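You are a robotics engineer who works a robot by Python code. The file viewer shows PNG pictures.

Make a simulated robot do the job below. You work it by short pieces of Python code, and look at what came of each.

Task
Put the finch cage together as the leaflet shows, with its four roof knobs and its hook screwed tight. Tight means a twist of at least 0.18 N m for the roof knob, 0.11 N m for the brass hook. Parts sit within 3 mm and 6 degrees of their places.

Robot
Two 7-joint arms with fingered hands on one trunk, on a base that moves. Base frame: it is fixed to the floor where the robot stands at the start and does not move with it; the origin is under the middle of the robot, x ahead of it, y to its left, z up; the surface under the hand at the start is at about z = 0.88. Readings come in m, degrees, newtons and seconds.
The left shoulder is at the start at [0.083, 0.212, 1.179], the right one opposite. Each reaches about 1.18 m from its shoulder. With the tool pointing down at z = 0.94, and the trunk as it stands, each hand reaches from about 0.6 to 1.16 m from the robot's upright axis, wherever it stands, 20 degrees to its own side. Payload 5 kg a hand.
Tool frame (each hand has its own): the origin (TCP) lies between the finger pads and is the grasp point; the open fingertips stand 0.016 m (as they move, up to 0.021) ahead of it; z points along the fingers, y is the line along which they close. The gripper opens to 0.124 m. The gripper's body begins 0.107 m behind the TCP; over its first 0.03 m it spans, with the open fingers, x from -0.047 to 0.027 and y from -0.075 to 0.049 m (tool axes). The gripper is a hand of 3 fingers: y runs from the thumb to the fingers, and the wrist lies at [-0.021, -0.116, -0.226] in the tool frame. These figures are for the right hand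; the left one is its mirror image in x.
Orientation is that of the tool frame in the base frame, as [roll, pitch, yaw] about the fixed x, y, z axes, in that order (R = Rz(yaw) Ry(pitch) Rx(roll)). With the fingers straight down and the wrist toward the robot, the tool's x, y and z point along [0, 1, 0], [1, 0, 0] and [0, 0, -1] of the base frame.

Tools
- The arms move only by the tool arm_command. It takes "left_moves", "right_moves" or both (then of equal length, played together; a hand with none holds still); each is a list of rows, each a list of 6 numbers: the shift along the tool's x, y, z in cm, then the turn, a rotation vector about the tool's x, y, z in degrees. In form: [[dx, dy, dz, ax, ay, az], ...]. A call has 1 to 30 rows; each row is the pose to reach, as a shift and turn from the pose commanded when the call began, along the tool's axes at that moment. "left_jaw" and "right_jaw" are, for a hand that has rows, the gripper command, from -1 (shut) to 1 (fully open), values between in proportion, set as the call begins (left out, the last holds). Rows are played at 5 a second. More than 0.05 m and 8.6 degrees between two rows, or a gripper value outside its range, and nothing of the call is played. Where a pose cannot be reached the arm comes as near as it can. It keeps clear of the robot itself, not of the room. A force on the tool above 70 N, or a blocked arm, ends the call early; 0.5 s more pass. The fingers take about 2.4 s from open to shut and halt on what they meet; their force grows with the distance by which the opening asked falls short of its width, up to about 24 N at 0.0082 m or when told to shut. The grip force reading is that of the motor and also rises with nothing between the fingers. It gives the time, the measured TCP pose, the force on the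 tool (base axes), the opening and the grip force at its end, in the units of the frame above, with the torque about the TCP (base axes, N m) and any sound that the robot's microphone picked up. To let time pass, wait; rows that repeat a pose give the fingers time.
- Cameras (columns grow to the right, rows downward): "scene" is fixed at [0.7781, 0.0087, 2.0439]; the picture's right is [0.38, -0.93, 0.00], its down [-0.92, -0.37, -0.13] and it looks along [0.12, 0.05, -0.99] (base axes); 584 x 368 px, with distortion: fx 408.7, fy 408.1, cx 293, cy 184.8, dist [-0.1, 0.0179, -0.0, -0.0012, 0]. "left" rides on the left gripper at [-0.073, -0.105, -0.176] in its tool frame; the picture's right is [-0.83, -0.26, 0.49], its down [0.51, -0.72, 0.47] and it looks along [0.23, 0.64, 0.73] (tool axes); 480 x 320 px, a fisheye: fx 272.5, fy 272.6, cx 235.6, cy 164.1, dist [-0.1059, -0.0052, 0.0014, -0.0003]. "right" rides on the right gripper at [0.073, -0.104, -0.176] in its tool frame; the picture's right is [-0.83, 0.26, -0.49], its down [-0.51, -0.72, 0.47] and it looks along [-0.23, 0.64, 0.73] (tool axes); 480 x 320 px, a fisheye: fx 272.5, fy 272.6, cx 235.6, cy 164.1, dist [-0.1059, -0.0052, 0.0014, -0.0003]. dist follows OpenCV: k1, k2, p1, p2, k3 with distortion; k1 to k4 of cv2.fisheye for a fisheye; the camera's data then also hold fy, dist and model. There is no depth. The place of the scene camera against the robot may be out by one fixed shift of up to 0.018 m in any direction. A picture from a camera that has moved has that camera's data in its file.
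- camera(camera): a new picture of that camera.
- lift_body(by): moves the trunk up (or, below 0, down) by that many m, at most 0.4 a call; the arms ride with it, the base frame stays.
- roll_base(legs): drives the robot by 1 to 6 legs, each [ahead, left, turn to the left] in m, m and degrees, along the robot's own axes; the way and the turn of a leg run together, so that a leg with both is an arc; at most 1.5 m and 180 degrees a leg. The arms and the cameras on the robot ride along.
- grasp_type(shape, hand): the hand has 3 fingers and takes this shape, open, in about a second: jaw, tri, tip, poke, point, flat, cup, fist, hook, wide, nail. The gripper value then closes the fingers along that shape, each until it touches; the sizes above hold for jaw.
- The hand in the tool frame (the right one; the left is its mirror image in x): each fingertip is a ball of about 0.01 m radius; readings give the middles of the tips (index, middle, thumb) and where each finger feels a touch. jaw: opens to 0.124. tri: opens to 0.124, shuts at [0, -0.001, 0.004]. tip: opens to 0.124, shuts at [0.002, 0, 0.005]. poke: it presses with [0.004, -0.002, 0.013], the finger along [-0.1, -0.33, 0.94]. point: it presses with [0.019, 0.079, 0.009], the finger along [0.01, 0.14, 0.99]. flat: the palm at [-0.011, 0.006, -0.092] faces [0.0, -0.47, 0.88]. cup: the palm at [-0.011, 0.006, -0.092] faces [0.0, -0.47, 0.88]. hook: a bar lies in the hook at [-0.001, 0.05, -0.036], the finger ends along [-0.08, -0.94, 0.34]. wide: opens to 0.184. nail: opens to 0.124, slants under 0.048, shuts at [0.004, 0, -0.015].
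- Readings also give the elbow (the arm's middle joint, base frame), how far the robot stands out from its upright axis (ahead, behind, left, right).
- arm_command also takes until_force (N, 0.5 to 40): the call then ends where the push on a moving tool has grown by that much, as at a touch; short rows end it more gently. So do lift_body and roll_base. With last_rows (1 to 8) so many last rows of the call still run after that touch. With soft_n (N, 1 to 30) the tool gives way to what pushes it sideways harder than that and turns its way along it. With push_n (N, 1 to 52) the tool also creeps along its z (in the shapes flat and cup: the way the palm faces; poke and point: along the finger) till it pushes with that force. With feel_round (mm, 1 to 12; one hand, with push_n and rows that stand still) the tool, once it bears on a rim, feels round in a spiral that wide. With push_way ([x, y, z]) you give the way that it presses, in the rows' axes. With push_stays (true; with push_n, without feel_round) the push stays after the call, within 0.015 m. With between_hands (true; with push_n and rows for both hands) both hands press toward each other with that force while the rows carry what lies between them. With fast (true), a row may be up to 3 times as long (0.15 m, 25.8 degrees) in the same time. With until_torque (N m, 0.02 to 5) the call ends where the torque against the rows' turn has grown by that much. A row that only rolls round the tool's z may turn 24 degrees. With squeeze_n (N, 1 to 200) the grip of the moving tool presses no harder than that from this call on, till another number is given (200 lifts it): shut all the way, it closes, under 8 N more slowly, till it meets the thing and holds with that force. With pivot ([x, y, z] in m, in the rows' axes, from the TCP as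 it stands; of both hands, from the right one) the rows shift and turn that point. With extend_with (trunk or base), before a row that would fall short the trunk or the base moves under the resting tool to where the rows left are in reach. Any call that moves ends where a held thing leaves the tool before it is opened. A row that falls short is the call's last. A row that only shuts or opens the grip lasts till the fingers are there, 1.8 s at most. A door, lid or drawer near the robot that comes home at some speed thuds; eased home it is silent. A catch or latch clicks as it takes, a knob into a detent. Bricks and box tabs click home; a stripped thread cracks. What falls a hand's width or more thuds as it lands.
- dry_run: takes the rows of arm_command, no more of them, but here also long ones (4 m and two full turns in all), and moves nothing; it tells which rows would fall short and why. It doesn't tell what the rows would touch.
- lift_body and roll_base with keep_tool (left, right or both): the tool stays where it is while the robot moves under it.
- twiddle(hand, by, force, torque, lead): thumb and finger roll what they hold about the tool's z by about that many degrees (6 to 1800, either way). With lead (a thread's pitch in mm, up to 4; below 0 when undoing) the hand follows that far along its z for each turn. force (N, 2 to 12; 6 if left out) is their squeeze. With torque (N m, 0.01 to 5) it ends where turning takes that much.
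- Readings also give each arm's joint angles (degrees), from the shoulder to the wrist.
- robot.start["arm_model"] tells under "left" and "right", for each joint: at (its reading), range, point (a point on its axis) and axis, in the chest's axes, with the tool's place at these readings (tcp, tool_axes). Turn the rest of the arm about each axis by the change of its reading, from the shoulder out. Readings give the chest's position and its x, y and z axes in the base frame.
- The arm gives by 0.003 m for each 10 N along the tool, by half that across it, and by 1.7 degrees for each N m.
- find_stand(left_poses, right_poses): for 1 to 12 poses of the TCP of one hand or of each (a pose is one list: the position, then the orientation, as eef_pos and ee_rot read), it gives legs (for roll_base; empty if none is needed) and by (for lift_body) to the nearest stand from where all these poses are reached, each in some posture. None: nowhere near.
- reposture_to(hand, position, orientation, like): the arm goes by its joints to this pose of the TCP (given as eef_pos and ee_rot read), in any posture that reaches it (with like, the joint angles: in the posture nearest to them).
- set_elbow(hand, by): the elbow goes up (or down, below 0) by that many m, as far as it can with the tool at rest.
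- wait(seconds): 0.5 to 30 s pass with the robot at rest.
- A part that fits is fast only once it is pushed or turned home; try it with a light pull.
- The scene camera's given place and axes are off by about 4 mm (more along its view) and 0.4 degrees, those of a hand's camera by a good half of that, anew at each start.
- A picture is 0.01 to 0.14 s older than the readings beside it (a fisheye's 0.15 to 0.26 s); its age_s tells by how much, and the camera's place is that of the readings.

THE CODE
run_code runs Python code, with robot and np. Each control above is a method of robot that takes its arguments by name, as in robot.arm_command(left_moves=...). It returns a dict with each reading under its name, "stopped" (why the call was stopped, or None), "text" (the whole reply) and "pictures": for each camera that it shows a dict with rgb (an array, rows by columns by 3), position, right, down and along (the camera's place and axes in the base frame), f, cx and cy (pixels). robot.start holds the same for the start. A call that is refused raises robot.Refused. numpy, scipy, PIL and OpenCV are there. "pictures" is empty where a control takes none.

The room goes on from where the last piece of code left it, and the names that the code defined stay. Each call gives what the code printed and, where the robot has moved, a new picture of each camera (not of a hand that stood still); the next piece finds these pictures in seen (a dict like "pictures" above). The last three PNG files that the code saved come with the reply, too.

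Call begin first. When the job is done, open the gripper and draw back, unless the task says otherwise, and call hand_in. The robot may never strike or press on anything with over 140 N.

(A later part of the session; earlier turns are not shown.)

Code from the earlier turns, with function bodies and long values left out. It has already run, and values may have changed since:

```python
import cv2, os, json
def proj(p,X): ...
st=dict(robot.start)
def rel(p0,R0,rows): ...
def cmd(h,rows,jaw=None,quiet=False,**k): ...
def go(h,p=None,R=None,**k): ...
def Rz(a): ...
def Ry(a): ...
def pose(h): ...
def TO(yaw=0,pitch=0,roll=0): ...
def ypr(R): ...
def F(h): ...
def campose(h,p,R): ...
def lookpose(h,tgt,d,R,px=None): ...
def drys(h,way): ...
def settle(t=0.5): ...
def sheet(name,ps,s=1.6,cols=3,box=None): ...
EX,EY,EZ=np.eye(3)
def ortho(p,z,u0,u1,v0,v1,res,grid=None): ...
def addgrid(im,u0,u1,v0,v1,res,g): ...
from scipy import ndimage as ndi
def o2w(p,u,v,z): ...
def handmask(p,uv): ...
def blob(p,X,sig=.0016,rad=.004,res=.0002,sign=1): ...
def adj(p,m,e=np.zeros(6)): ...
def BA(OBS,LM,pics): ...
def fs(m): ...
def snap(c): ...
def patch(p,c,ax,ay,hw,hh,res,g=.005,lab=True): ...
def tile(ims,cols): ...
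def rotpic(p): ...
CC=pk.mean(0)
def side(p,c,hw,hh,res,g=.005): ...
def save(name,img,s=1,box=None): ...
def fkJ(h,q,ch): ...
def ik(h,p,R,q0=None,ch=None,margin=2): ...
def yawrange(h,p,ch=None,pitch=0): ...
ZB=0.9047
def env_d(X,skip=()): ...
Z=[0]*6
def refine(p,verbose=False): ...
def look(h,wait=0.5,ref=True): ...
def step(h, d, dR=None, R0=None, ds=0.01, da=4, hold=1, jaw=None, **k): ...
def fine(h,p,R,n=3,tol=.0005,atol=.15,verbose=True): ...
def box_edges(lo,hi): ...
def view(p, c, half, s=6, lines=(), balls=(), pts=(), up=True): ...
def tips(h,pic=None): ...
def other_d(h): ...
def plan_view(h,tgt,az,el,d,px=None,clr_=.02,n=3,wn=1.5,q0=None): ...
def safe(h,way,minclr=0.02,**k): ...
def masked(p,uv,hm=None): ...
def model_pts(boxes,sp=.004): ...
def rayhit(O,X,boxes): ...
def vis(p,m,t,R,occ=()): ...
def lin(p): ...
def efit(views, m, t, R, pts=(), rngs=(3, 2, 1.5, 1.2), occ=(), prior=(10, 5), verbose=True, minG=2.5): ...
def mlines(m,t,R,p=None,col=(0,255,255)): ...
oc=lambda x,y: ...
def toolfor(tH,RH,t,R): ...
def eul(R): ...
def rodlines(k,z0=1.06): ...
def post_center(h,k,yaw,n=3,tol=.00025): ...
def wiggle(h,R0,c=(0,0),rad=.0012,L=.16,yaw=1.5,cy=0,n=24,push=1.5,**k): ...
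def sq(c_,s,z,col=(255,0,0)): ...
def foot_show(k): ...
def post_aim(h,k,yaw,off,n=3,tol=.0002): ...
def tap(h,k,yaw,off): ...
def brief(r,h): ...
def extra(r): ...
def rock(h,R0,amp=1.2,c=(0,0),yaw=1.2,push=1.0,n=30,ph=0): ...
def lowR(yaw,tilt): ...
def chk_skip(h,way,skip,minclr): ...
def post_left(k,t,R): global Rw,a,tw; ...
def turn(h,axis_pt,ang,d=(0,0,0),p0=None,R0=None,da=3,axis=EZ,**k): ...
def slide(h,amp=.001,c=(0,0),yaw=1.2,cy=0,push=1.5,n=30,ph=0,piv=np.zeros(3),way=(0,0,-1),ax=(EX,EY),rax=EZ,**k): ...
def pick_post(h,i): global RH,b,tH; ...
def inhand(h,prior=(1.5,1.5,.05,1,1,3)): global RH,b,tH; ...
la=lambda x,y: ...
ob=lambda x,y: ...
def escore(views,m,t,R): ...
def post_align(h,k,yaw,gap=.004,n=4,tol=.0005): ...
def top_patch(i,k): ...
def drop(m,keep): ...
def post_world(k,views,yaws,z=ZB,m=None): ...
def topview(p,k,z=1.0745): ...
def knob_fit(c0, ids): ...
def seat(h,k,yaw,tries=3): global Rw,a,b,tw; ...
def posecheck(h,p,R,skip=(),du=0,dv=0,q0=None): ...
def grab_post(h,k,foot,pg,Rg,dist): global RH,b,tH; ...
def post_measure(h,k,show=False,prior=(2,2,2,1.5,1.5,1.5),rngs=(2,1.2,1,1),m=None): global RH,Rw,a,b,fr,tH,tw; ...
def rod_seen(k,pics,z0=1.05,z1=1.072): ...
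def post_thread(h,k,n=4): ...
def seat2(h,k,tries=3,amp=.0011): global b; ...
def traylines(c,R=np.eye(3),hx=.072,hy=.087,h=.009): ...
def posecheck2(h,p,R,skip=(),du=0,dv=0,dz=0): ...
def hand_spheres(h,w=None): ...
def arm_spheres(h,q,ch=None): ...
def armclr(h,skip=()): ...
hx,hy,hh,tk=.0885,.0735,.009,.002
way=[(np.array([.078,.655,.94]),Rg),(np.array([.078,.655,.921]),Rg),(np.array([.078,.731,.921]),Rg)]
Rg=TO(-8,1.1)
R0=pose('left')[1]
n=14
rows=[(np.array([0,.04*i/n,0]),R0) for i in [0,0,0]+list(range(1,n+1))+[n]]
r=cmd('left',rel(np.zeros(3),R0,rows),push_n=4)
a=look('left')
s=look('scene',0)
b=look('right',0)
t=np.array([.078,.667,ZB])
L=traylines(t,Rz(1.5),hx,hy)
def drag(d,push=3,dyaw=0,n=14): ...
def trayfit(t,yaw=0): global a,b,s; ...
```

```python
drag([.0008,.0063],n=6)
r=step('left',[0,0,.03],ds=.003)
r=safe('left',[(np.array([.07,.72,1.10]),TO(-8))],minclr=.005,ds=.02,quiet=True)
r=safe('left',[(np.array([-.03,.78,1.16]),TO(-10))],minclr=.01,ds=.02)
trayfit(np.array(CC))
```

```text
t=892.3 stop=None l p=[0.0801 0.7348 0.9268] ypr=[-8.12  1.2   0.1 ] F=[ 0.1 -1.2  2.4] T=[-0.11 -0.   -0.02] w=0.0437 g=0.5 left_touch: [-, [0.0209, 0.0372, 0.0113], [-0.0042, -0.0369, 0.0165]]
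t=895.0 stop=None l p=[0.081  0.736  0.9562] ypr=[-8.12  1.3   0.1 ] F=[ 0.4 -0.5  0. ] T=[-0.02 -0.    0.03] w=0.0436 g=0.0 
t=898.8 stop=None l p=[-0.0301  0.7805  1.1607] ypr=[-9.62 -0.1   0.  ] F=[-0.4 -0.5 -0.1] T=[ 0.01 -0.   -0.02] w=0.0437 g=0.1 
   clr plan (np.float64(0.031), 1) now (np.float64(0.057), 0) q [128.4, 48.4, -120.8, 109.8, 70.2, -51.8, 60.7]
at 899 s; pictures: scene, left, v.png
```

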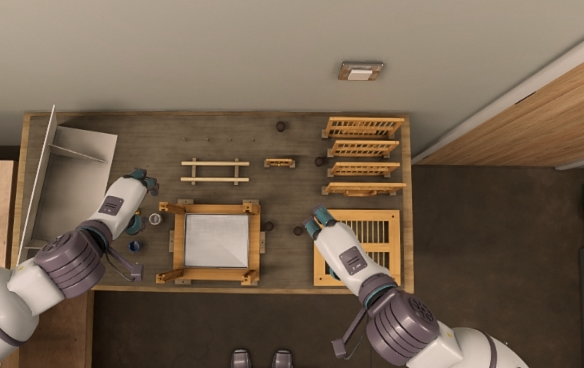

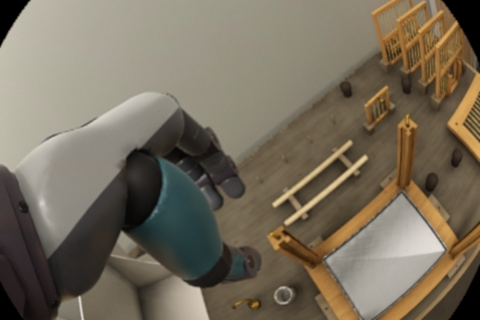

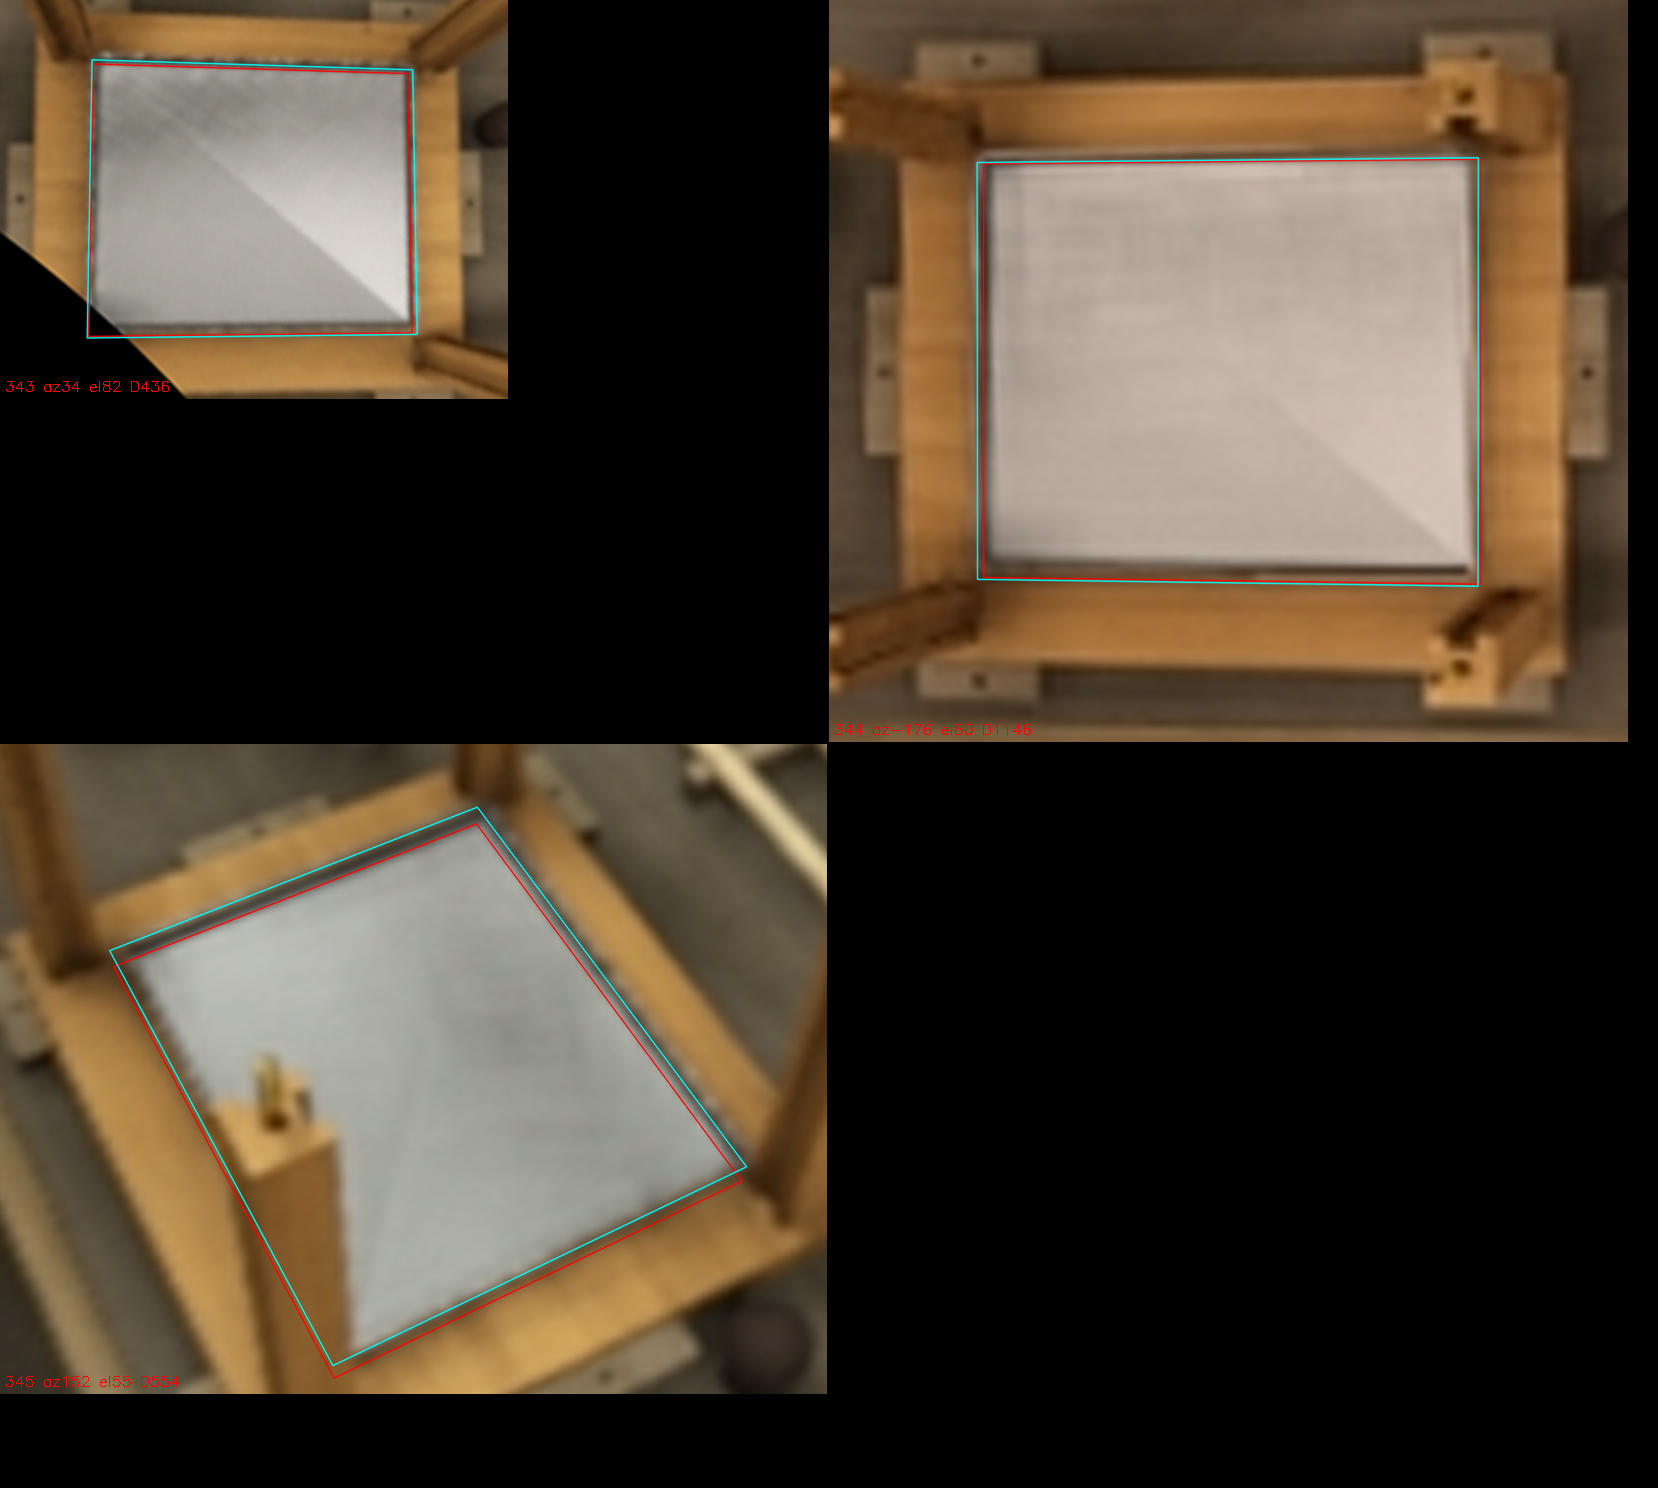

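```python
def prof(p,c,ax,rng_,wax,w,step_=.0001,nw=41):
    ss=np.arange(rng_[0],rng_[1],step_); ws=np.linspace(w[0],w[1],nw)
    X=np.array(c)[None,None]+ss[:,None,None]*np.array(ax)+ws[None,:,None]*np.array(wax)
    uv=proj(p,X.reshape(-1,3)); im=p['rgb'].astype(float)
    I=np.stack([ndi.map_coordinates(im[...,ch],[uv[:,1],uv[:,0]],order=3,mode='nearest') for ch in range(3)],-1).reshape(len(ss),nw,3).mean(1)
    return ss,I
def plot(curves,W=900,H=260,title=''):
    im=np.full((H,W,3),255,np.uint8); x0,x1=curves[0][0][0],curves[0][0][-1]
    stp=.001 if x1-x0<.06 else .005
    for x in np.arange(np.ceil(x0/stp),x1/stp):
        X=int((x*stp-x0)/(x1-x0)*W); cv2.line(im,(X,0),(X,H),(150,150,150) if x%5==0 else (225,225,225),1)
        if x%5==0: cv2.putText(im,f'{x*stp*1000:.0f}',(X+2,H-4),0,.4,(0,0,0),1)
    for ss,I in curves:
        for ch,col in enumerate([(255,0,0),(0,160,0),(0,0,255)]):
            pts=np.stack([(ss-x0)/(x1-x0)*W,H-I[:,ch]/255*H],1); cv2.polylines(im,[np.round(pts*16).astype(np.int32)],False,col,1,cv2.LINE_AA,4)
    cv2.putText(im,title,(4,14),0,.5,(0,0,0),1); return im
def trayprof(pics):
    ims=[]
    for p in pics:
      for ax,wax,h_,nm in((EY,EX,.0735,'v'),(EX,EY,.0885,'u')):
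        for sg in(1,-1): ims.append(plot([prof(p,CC+[0,0,.005],sg*ax,(h_-.015,h_+.035),wax,(-.04,.04))],480,200,f"{p['id']} {'+' if sg>0 else '-'}{nm}"))
    save('p.png',tile(ims,4))
trayprof([a,s])
```

```text
at 899 s; pictures: p.png
```

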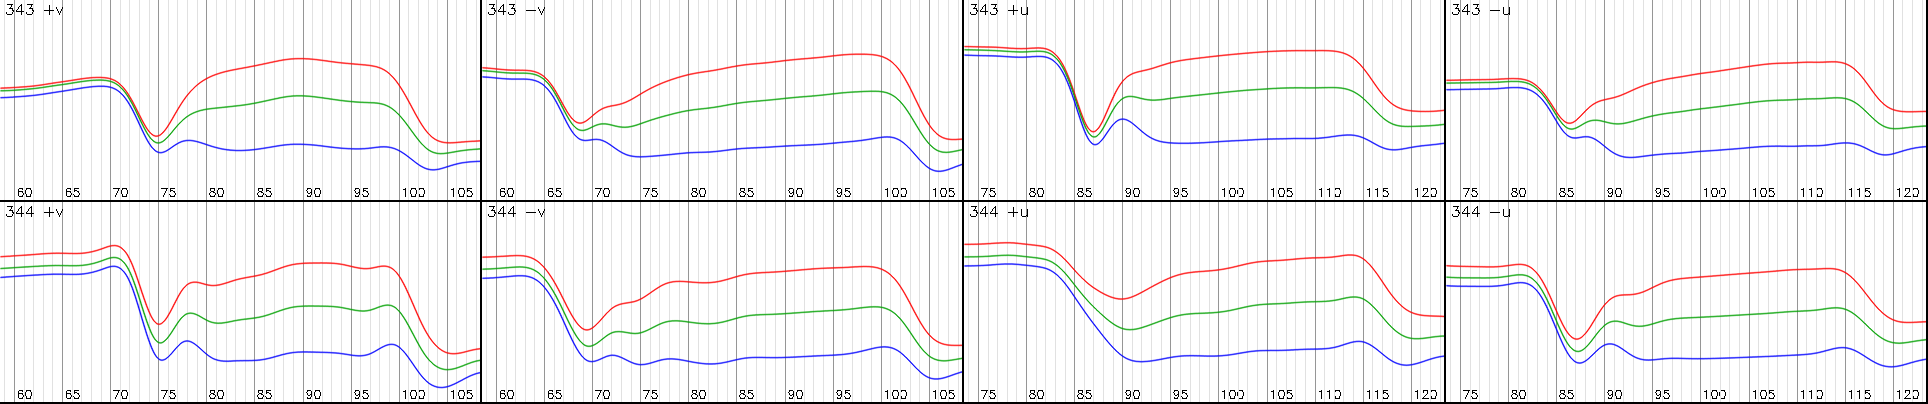

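```python
Rg=TO(-8,-1)
r=safe('left',[(np.array([.076,.70,1.12]),Rg),(np.array([.076,.70,.937]),Rg)],minclr=.01,ds=.025)
r=step('left',[0,0,-.016],ds=.002,until_force=1.5)
r=cmd('left',[Z]*5,push_n=4)
def trayv(s):
    out=[]
    for sg in(1,-1):
        ss,I=prof(s,CC+[0,0,.005],sg*EY,(.058,.082),EX,(.035,.065)); g=np.gradient(I[:,2]); out.append(ss[g.argmin()]*1000)
    return np.round(out,1),round((out[0]-out[1])/2,2)
s=look('scene'); print(trayv(s))
drag([-.0005,-.0035],push=4,n=6)
s=look('scene'); print(trayv(s))
```

```text
t=902.5 stop=None l p=[0.0756 0.6996 0.936 ] ypr=[-8.42 -1.1   0.  ] F=[ 0.3 -0.  -0.3] T=[ 0.02 -0.02  0.05] w=0.0437 g=0.0 
   clr plan (np.float64(0.015), 1) now (np.float64(0.015), 1) q [109.2, 37.3, -124.2, 115.4, 39.5, -55.1, 93.3]
t=904.4 stop=TOUCH row 7  l p=[0.0746 0.6993 0.9259] ypr=[-8.42 -1.1  -0.1 ] F=[-0.6  0.3  0.8] T=[ 0.01 -0.   -0.02] w=0.0454 g=0.1 
t=905.7 stop=None l p=[0.0752 0.6989 0.9267] ypr=[-8.52 -0.8  -0.3 ] F=[0.8 0.  4.6] T=[ 0.13 -0.09 -0.03] w=0.0452 g=0.0 left_mean force: [-0.08, -0.32, 3.59] | left_touch: [[-0.0133, 0.034, 0.0156], -, -] | right_mean force: [0.03, -0.28, -0.33]
(array([73.7, 66.8]), np.float64(3.45))
t=908.3 stop=None l p=[0.0745 0.6977 0.9263] ypr=[-8.42 -0.9  -0.3 ] F=[-0.   0.8  2.2] T=[ 0.09 -0.08  0.01] w=0.046 g=0.1 left_touch: [[-0.0141, 0.0347, 0.0155], -, -]
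(array([73.4, 66.9]), np.float64(3.25))
at 909 s; pictures: scene, left
```

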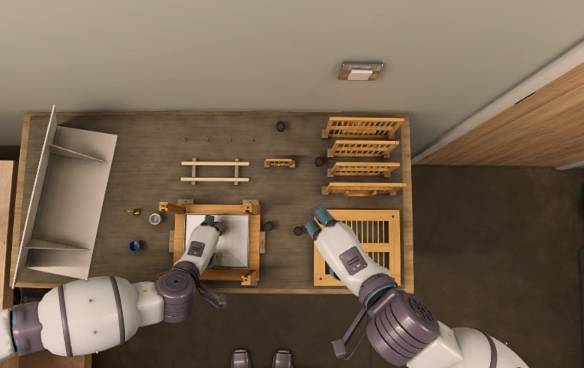

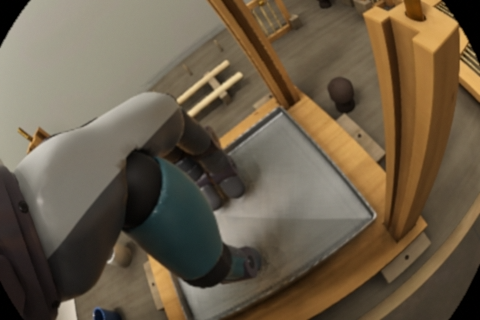

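```python
for i in range(4):
    e=trayv(s)[1]-0.1
    if abs(e)<.5: break
    drag([0,-min(e,2.5)/1000],push=4,n=4)
    s=look('scene'); print(trayv(s))
```

```text
t=910.5 stop=None l p=[0.0734 0.6944 0.9266] ypr=[-8.42 -1.   -0.2 ] F=[-0.2  0.2  2. ] T=[ 0.09 -0.01  0.01] w=0.0453 g=0.1 left_touch: [[-0.0142, 0.0347, 0.0157], -, -]
(array([73.2, 66.9]), np.float64(3.15))
t=912.4 stop=None l p=[0.0749 0.6906 0.9273] ypr=[-8.32 -0.8  -0.2 ] F=[-1.4  0.8  6.4] T=[ 0.22 -0.07  0.03] w=0.044 g=0.1 left_touch: [[-0.0137, 0.0362, 0.0174], -, -]
(array([72.3, 66.9]), np.float64(2.7))
t=914.6 stop=None l p=[0.0745 0.6889 0.9276] ypr=[-8.42 -0.8  -0.2 ] F=[-0.   0.8  4.8] T=[ 0.15 -0.09  0.01] w=0.0435 g=0.1 left_touch: [[-0.0139, 0.034, 0.0174], -, -]
(array([72.1, 66.9]), np.float64(2.6))
t=916.7 stop=None l p=[0.0744 0.6863 0.9271] ypr=[-8.32 -0.7  -0.1 ] F=[-1.   1.7  3.8] T=[ 0.12 -0.07  0.03] w=0.044 g=0.0 left_touch: [[-0.0133, 0.034, 0.0164], -, -]
(array([71.8, 73.1]), np.float64(-0.65))
at 917 s; pictures: scene, left
```

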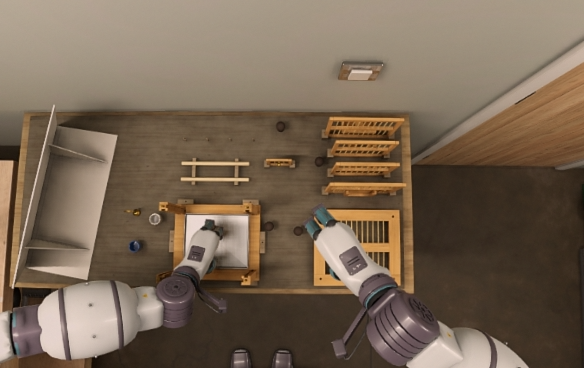

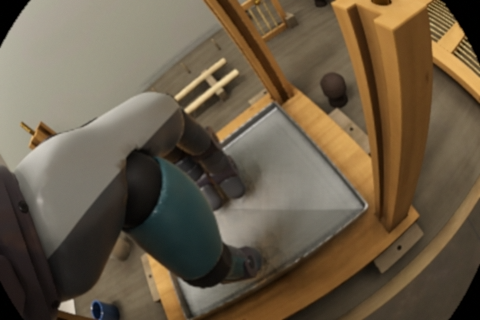

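```python
r=step('left',[0,0,.025],ds=.004)
a=look('left'); s=look('scene',0)
ims=[]
for p in(a,s):
    for w in((-.08,-.05),(.045,.075)):
        for sg in(1,-1): ims.append(plot([prof(p,CC+[0,0,.005],sg*EY,(.058,.108),EX,w)],480,200,f"{p['id']} {sg}v {w}"))
save('p.png',tile(ims,4))
L=traylines(CC,np.eye(3),hx,hy)
save('v.png',tile([view(a,CC,(.14,.11),2.9,L,tips('left',a)),view(s,CC,(.14,.13),8,L)],2))
```

```text
t=919.0 stop=None l p=[0.0746 0.6848 0.9513] ypr=[-8.42 -1.1  -0.1 ] F=[-1.1  0.7 -0.3] T=[-0.01  0.01  0.02] w=0.0451 g=0.1
at 920 s; pictures: scene, left, p.png, v.png
```

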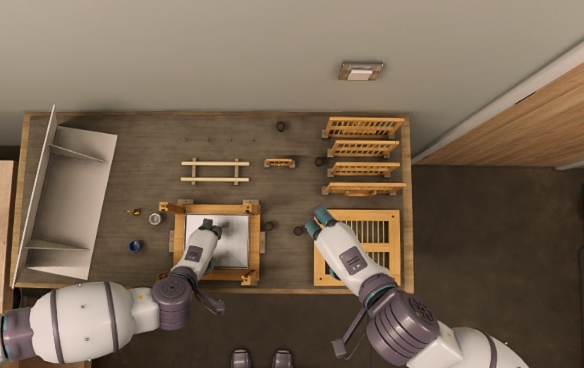

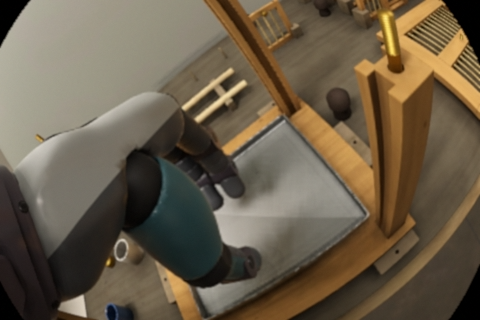

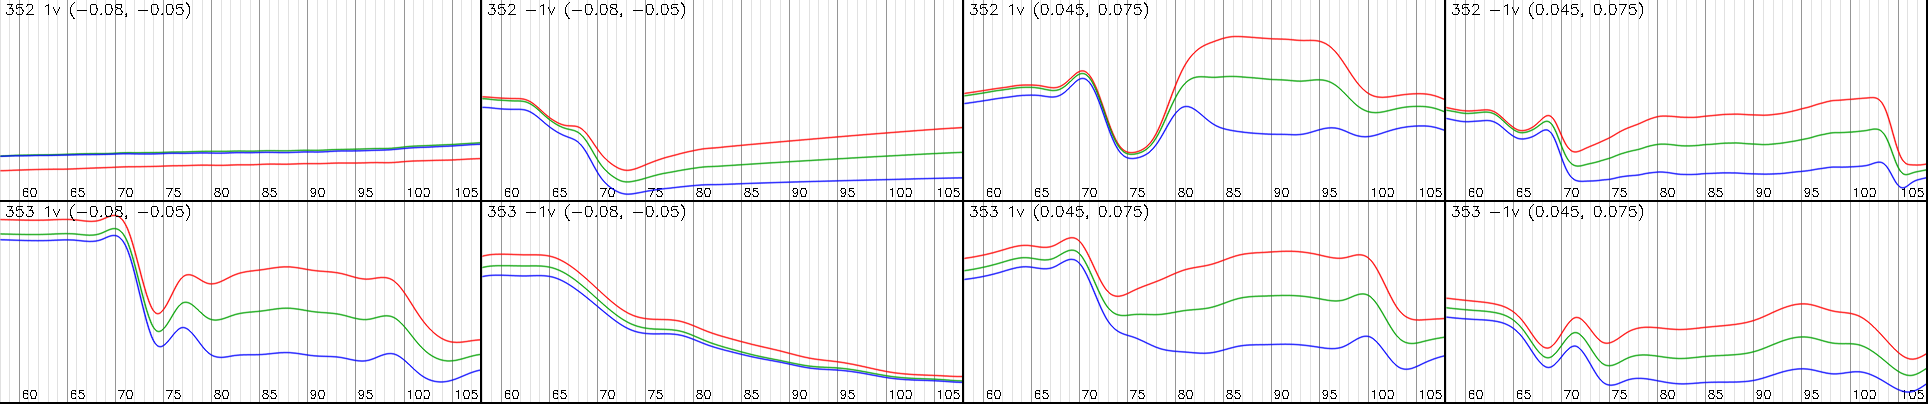

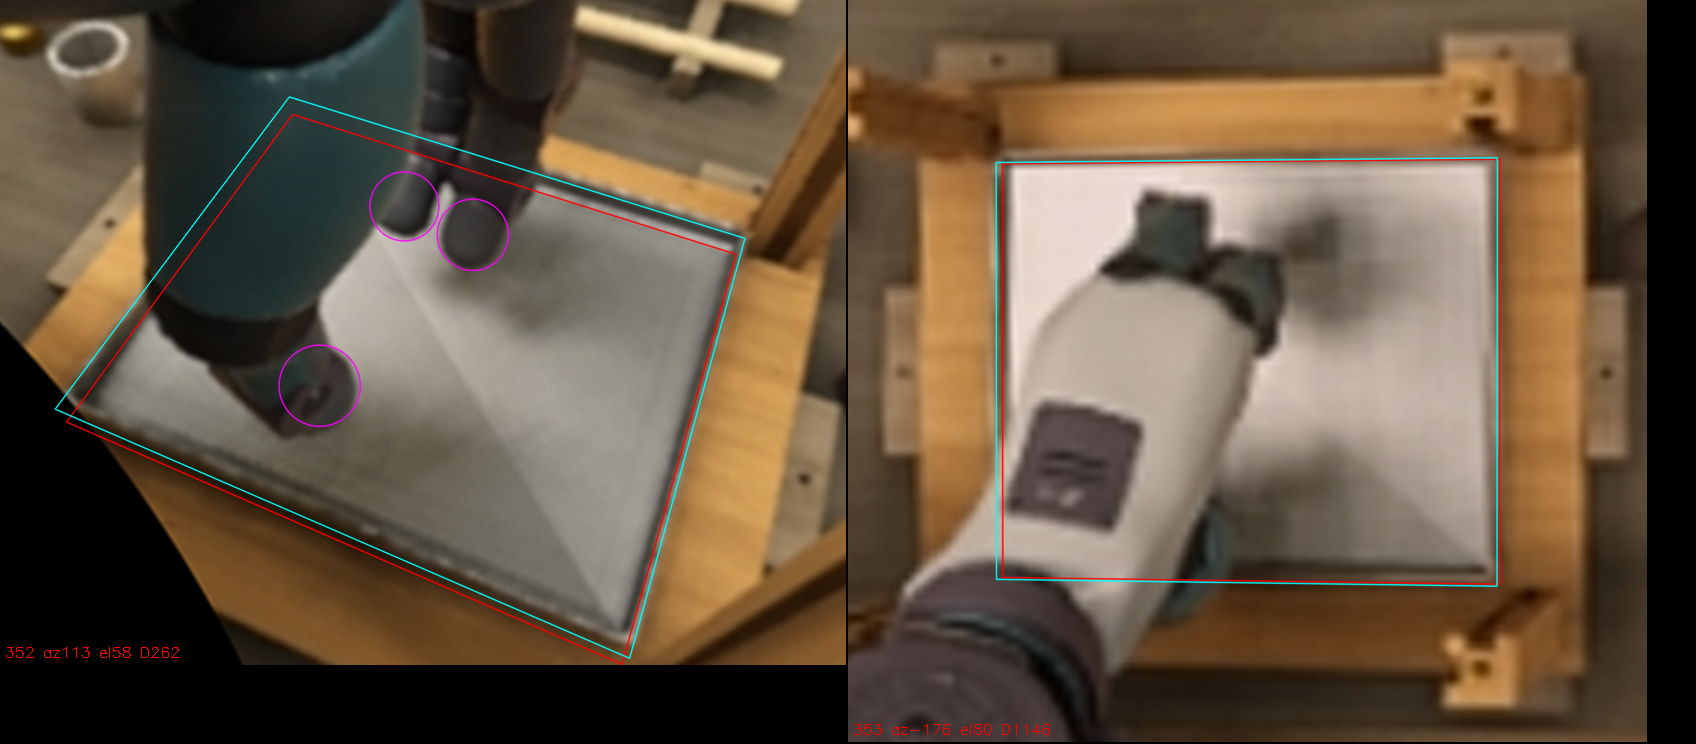

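```python
r=cmd('left',[Z]*10,jaw=.76,quiet=True)
a=look('left')
r=step('left',np.array([.078,.704,.93])-a['p'],TO(0)@a['R'].T,a['R'],quiet=True)
a=look('left'); print(a['p'],ypr(a['R']),a.get('nlm'),armclr('left',['base']))
r=step('left',np.array([.078,.704,.9105])-a['p'],TO(0)@a['R'].T,a['R'],ds=.002,until_force=1.5)
def trayv2(s,w=(.045,.075)):
    out=[]
    for sg,rg in((1,(.066,.078)),(-1,(.062,.073))):
        ss,I=prof(s,CC+[0,0,.002],sg*EY,(.055,.09),EX,w); g=np.gradient(I[:,2]); m=(ss>rg[0])&(ss<rg[1]); out.append(ss[m][g[m].argmin()]*1000)
    return np.round(out,1)
a=look('left'); s=look('scene',0); print(a['p'],st['left_fingertips'],trayv2(s),trayv2(s,(-.08,-.06)))
save('v.png',tile([view(a,CC,(.14,.11),2.9,L,tips('left',a)),view(s,CC,(.14,.13),8,L)],2))
```

```text
[0.0773 0.7039 0.93  ] [0.02 0.31 0.17] 4 (np.float64(0.018), 11)
t=928.3 stop=None l p=[0.0779 0.7045 0.9114] ypr=[-0.02 -0.4   0.2 ] F=[-0.6 -0.3  0.2] T=[-0.02 -0.02  0.  ] w=0.1607 g=0.1 
[0.0781 0.7051 0.9104] [[-0.0082, 0.0898, -0.0083], [0.0169, 0.0913, -0.0075], [-0.0015, -0.0906, -0.0093]] [71.8 72.9] [72.6 69.4]
at 929 s; pictures: scene, left, v.png
```

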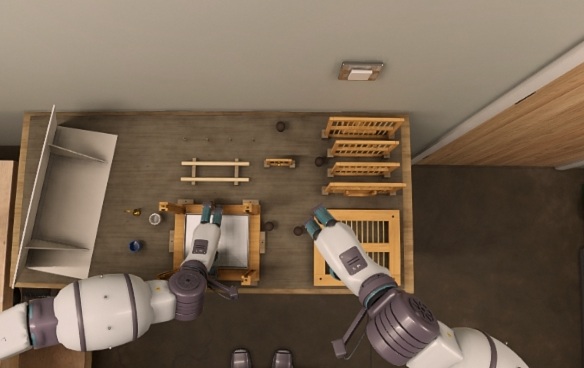

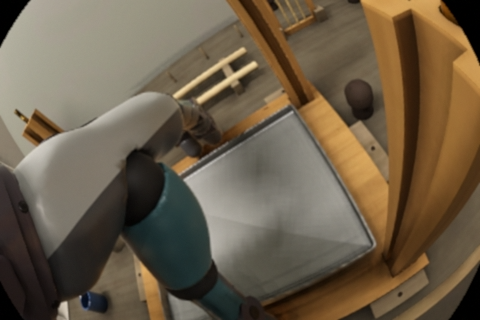

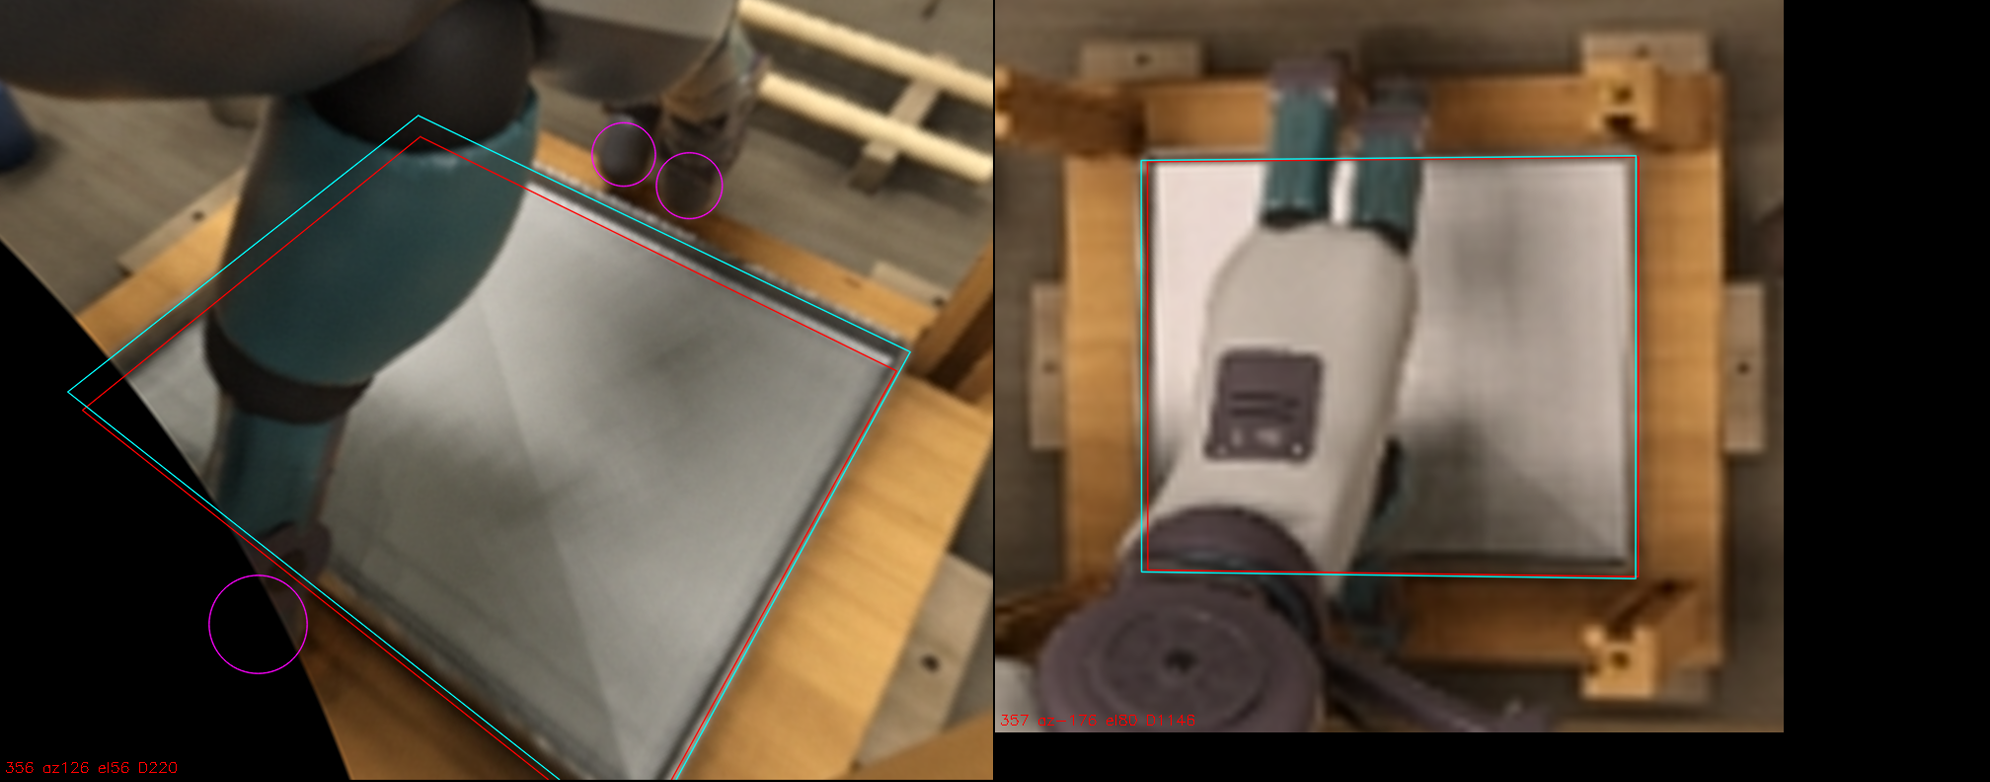

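```python
def trayv3(a,w=(.04,.075)):
    ss,I=prof(a,CC+[0,0,.005],EY,(.066,.082),EX,w); y=I[:,1]; m=y<y.min()+.35*(min(y[:30].max(),y[-30:].max())-y.min()); far=ss[m].mean()*1000
    ss,I=prof(a,CC+[0,0,.009],-EY,(.066,.078),EX,w); g=np.gradient(I[:,2]); near=ss[g.argmin()]*1000
    return round(far,1),round(near,1)
print(trayv3(a))
r=step('left',[0,-.006,-.0008],ds=.002,until_force=2); a=look('left'); print(a['p'],a.get('nlm'),trayv3(a))
for i in range(6):
    f,n_=trayv3(a)
    if f<72.7: break
    r=step('left',[0,-.0012,0],ds=.001,quiet=True); a=look('left'); print(a['p'],a.get('nlm'),trayv3(a),r.get('left_touch'))
s=look('scene',0)
save('v.png',tile([view(a,CC,(.14,.11),2.9,L,tips('left',a)),view(s,CC,(.14,.13),8,L)],2))
```

```text
(np.float64(75.6), np.float64(70.9))
t=929.9 stop=None l p=[0.078  0.6987 0.9099] ypr=[-0.02 -0.4   0.2 ] F=[-0.1  0.   0.2] T=[-0.   -0.01  0.01] w=0.1607 g=0.0 
[0.0781 0.6987 0.9093] 3 (np.float64(75.7), np.float64(70.7))
[0.0782 0.6972 0.9094] 3 (np.float64(74.6), np.float64(71.9)) None
[0.078  0.696  0.9095] 3 (np.float64(73.6), np.float64(73.0)) None
[0.0782 0.6952 0.9095] 3 (np.float64(72.7), np.float64(73.9)) [[-0.009, 0.0811, -0.0076], None, None]
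[0.0786 0.6937 0.9095] 3 (np.float64(71.7), np.float64(74.9)) [[-0.0089, 0.0816, -0.0071], None, None]
at 935 s; pictures: scene, left, v.png
```

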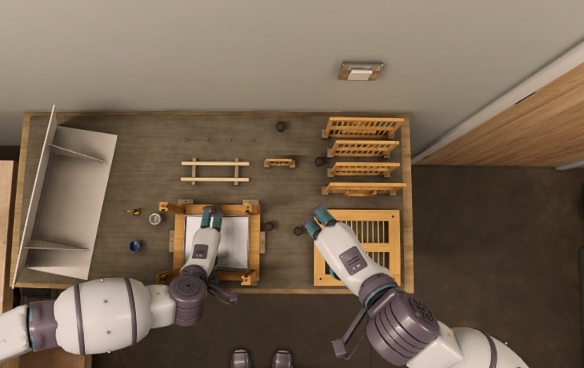

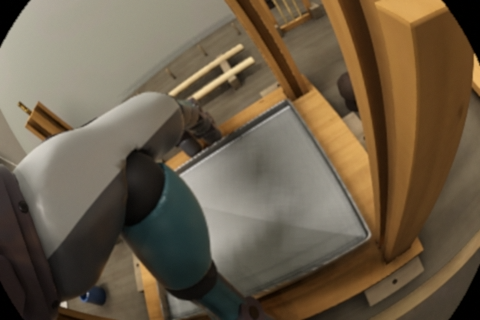

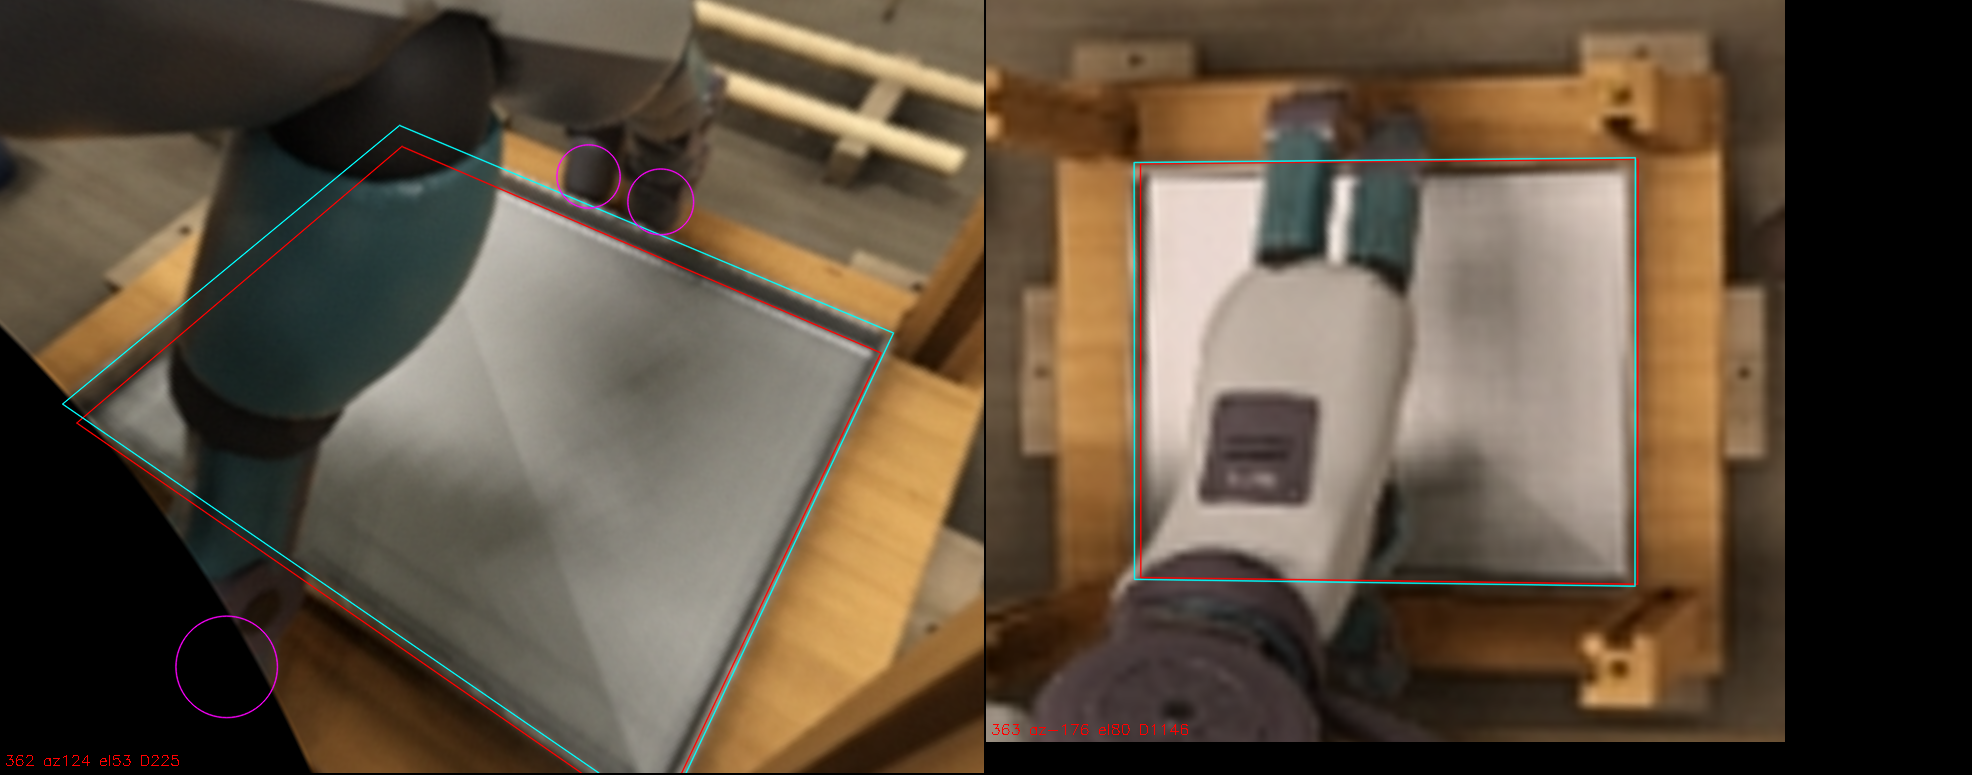

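```python
r=step('left',[0,.006,0],ds=.002,quiet=True)
r=step('left',[0,0,.04],ds=.006,quiet=True)
r=safe('left',[(np.array([.07,.70,1.12]),TO(-4))],minclr=.005,ds=.02,quiet=True)
r=safe('left',[(np.array([-.03,.78,1.16]),TO(-10))],minclr=.01,ds=.02)
trayfit(np.array(CC)); trayprof([a,s])
```

```text
t=942.5 stop=None l p=[-0.0312  0.7783  1.1607] ypr=[-10.02   0.     0.1 ] F=[0.7 0.6 0.3] T=[ 0.01 -0.    0.01] w=0.162 g=0.0 
   clr plan (np.float64(0.058), 2) now (np.float64(0.097), 2) q [125.8, 49.6, -116.9, 110.1, 69.6, -54.1, 59.3]
at 943 s; pictures: scene, left, v.png, p.png
```

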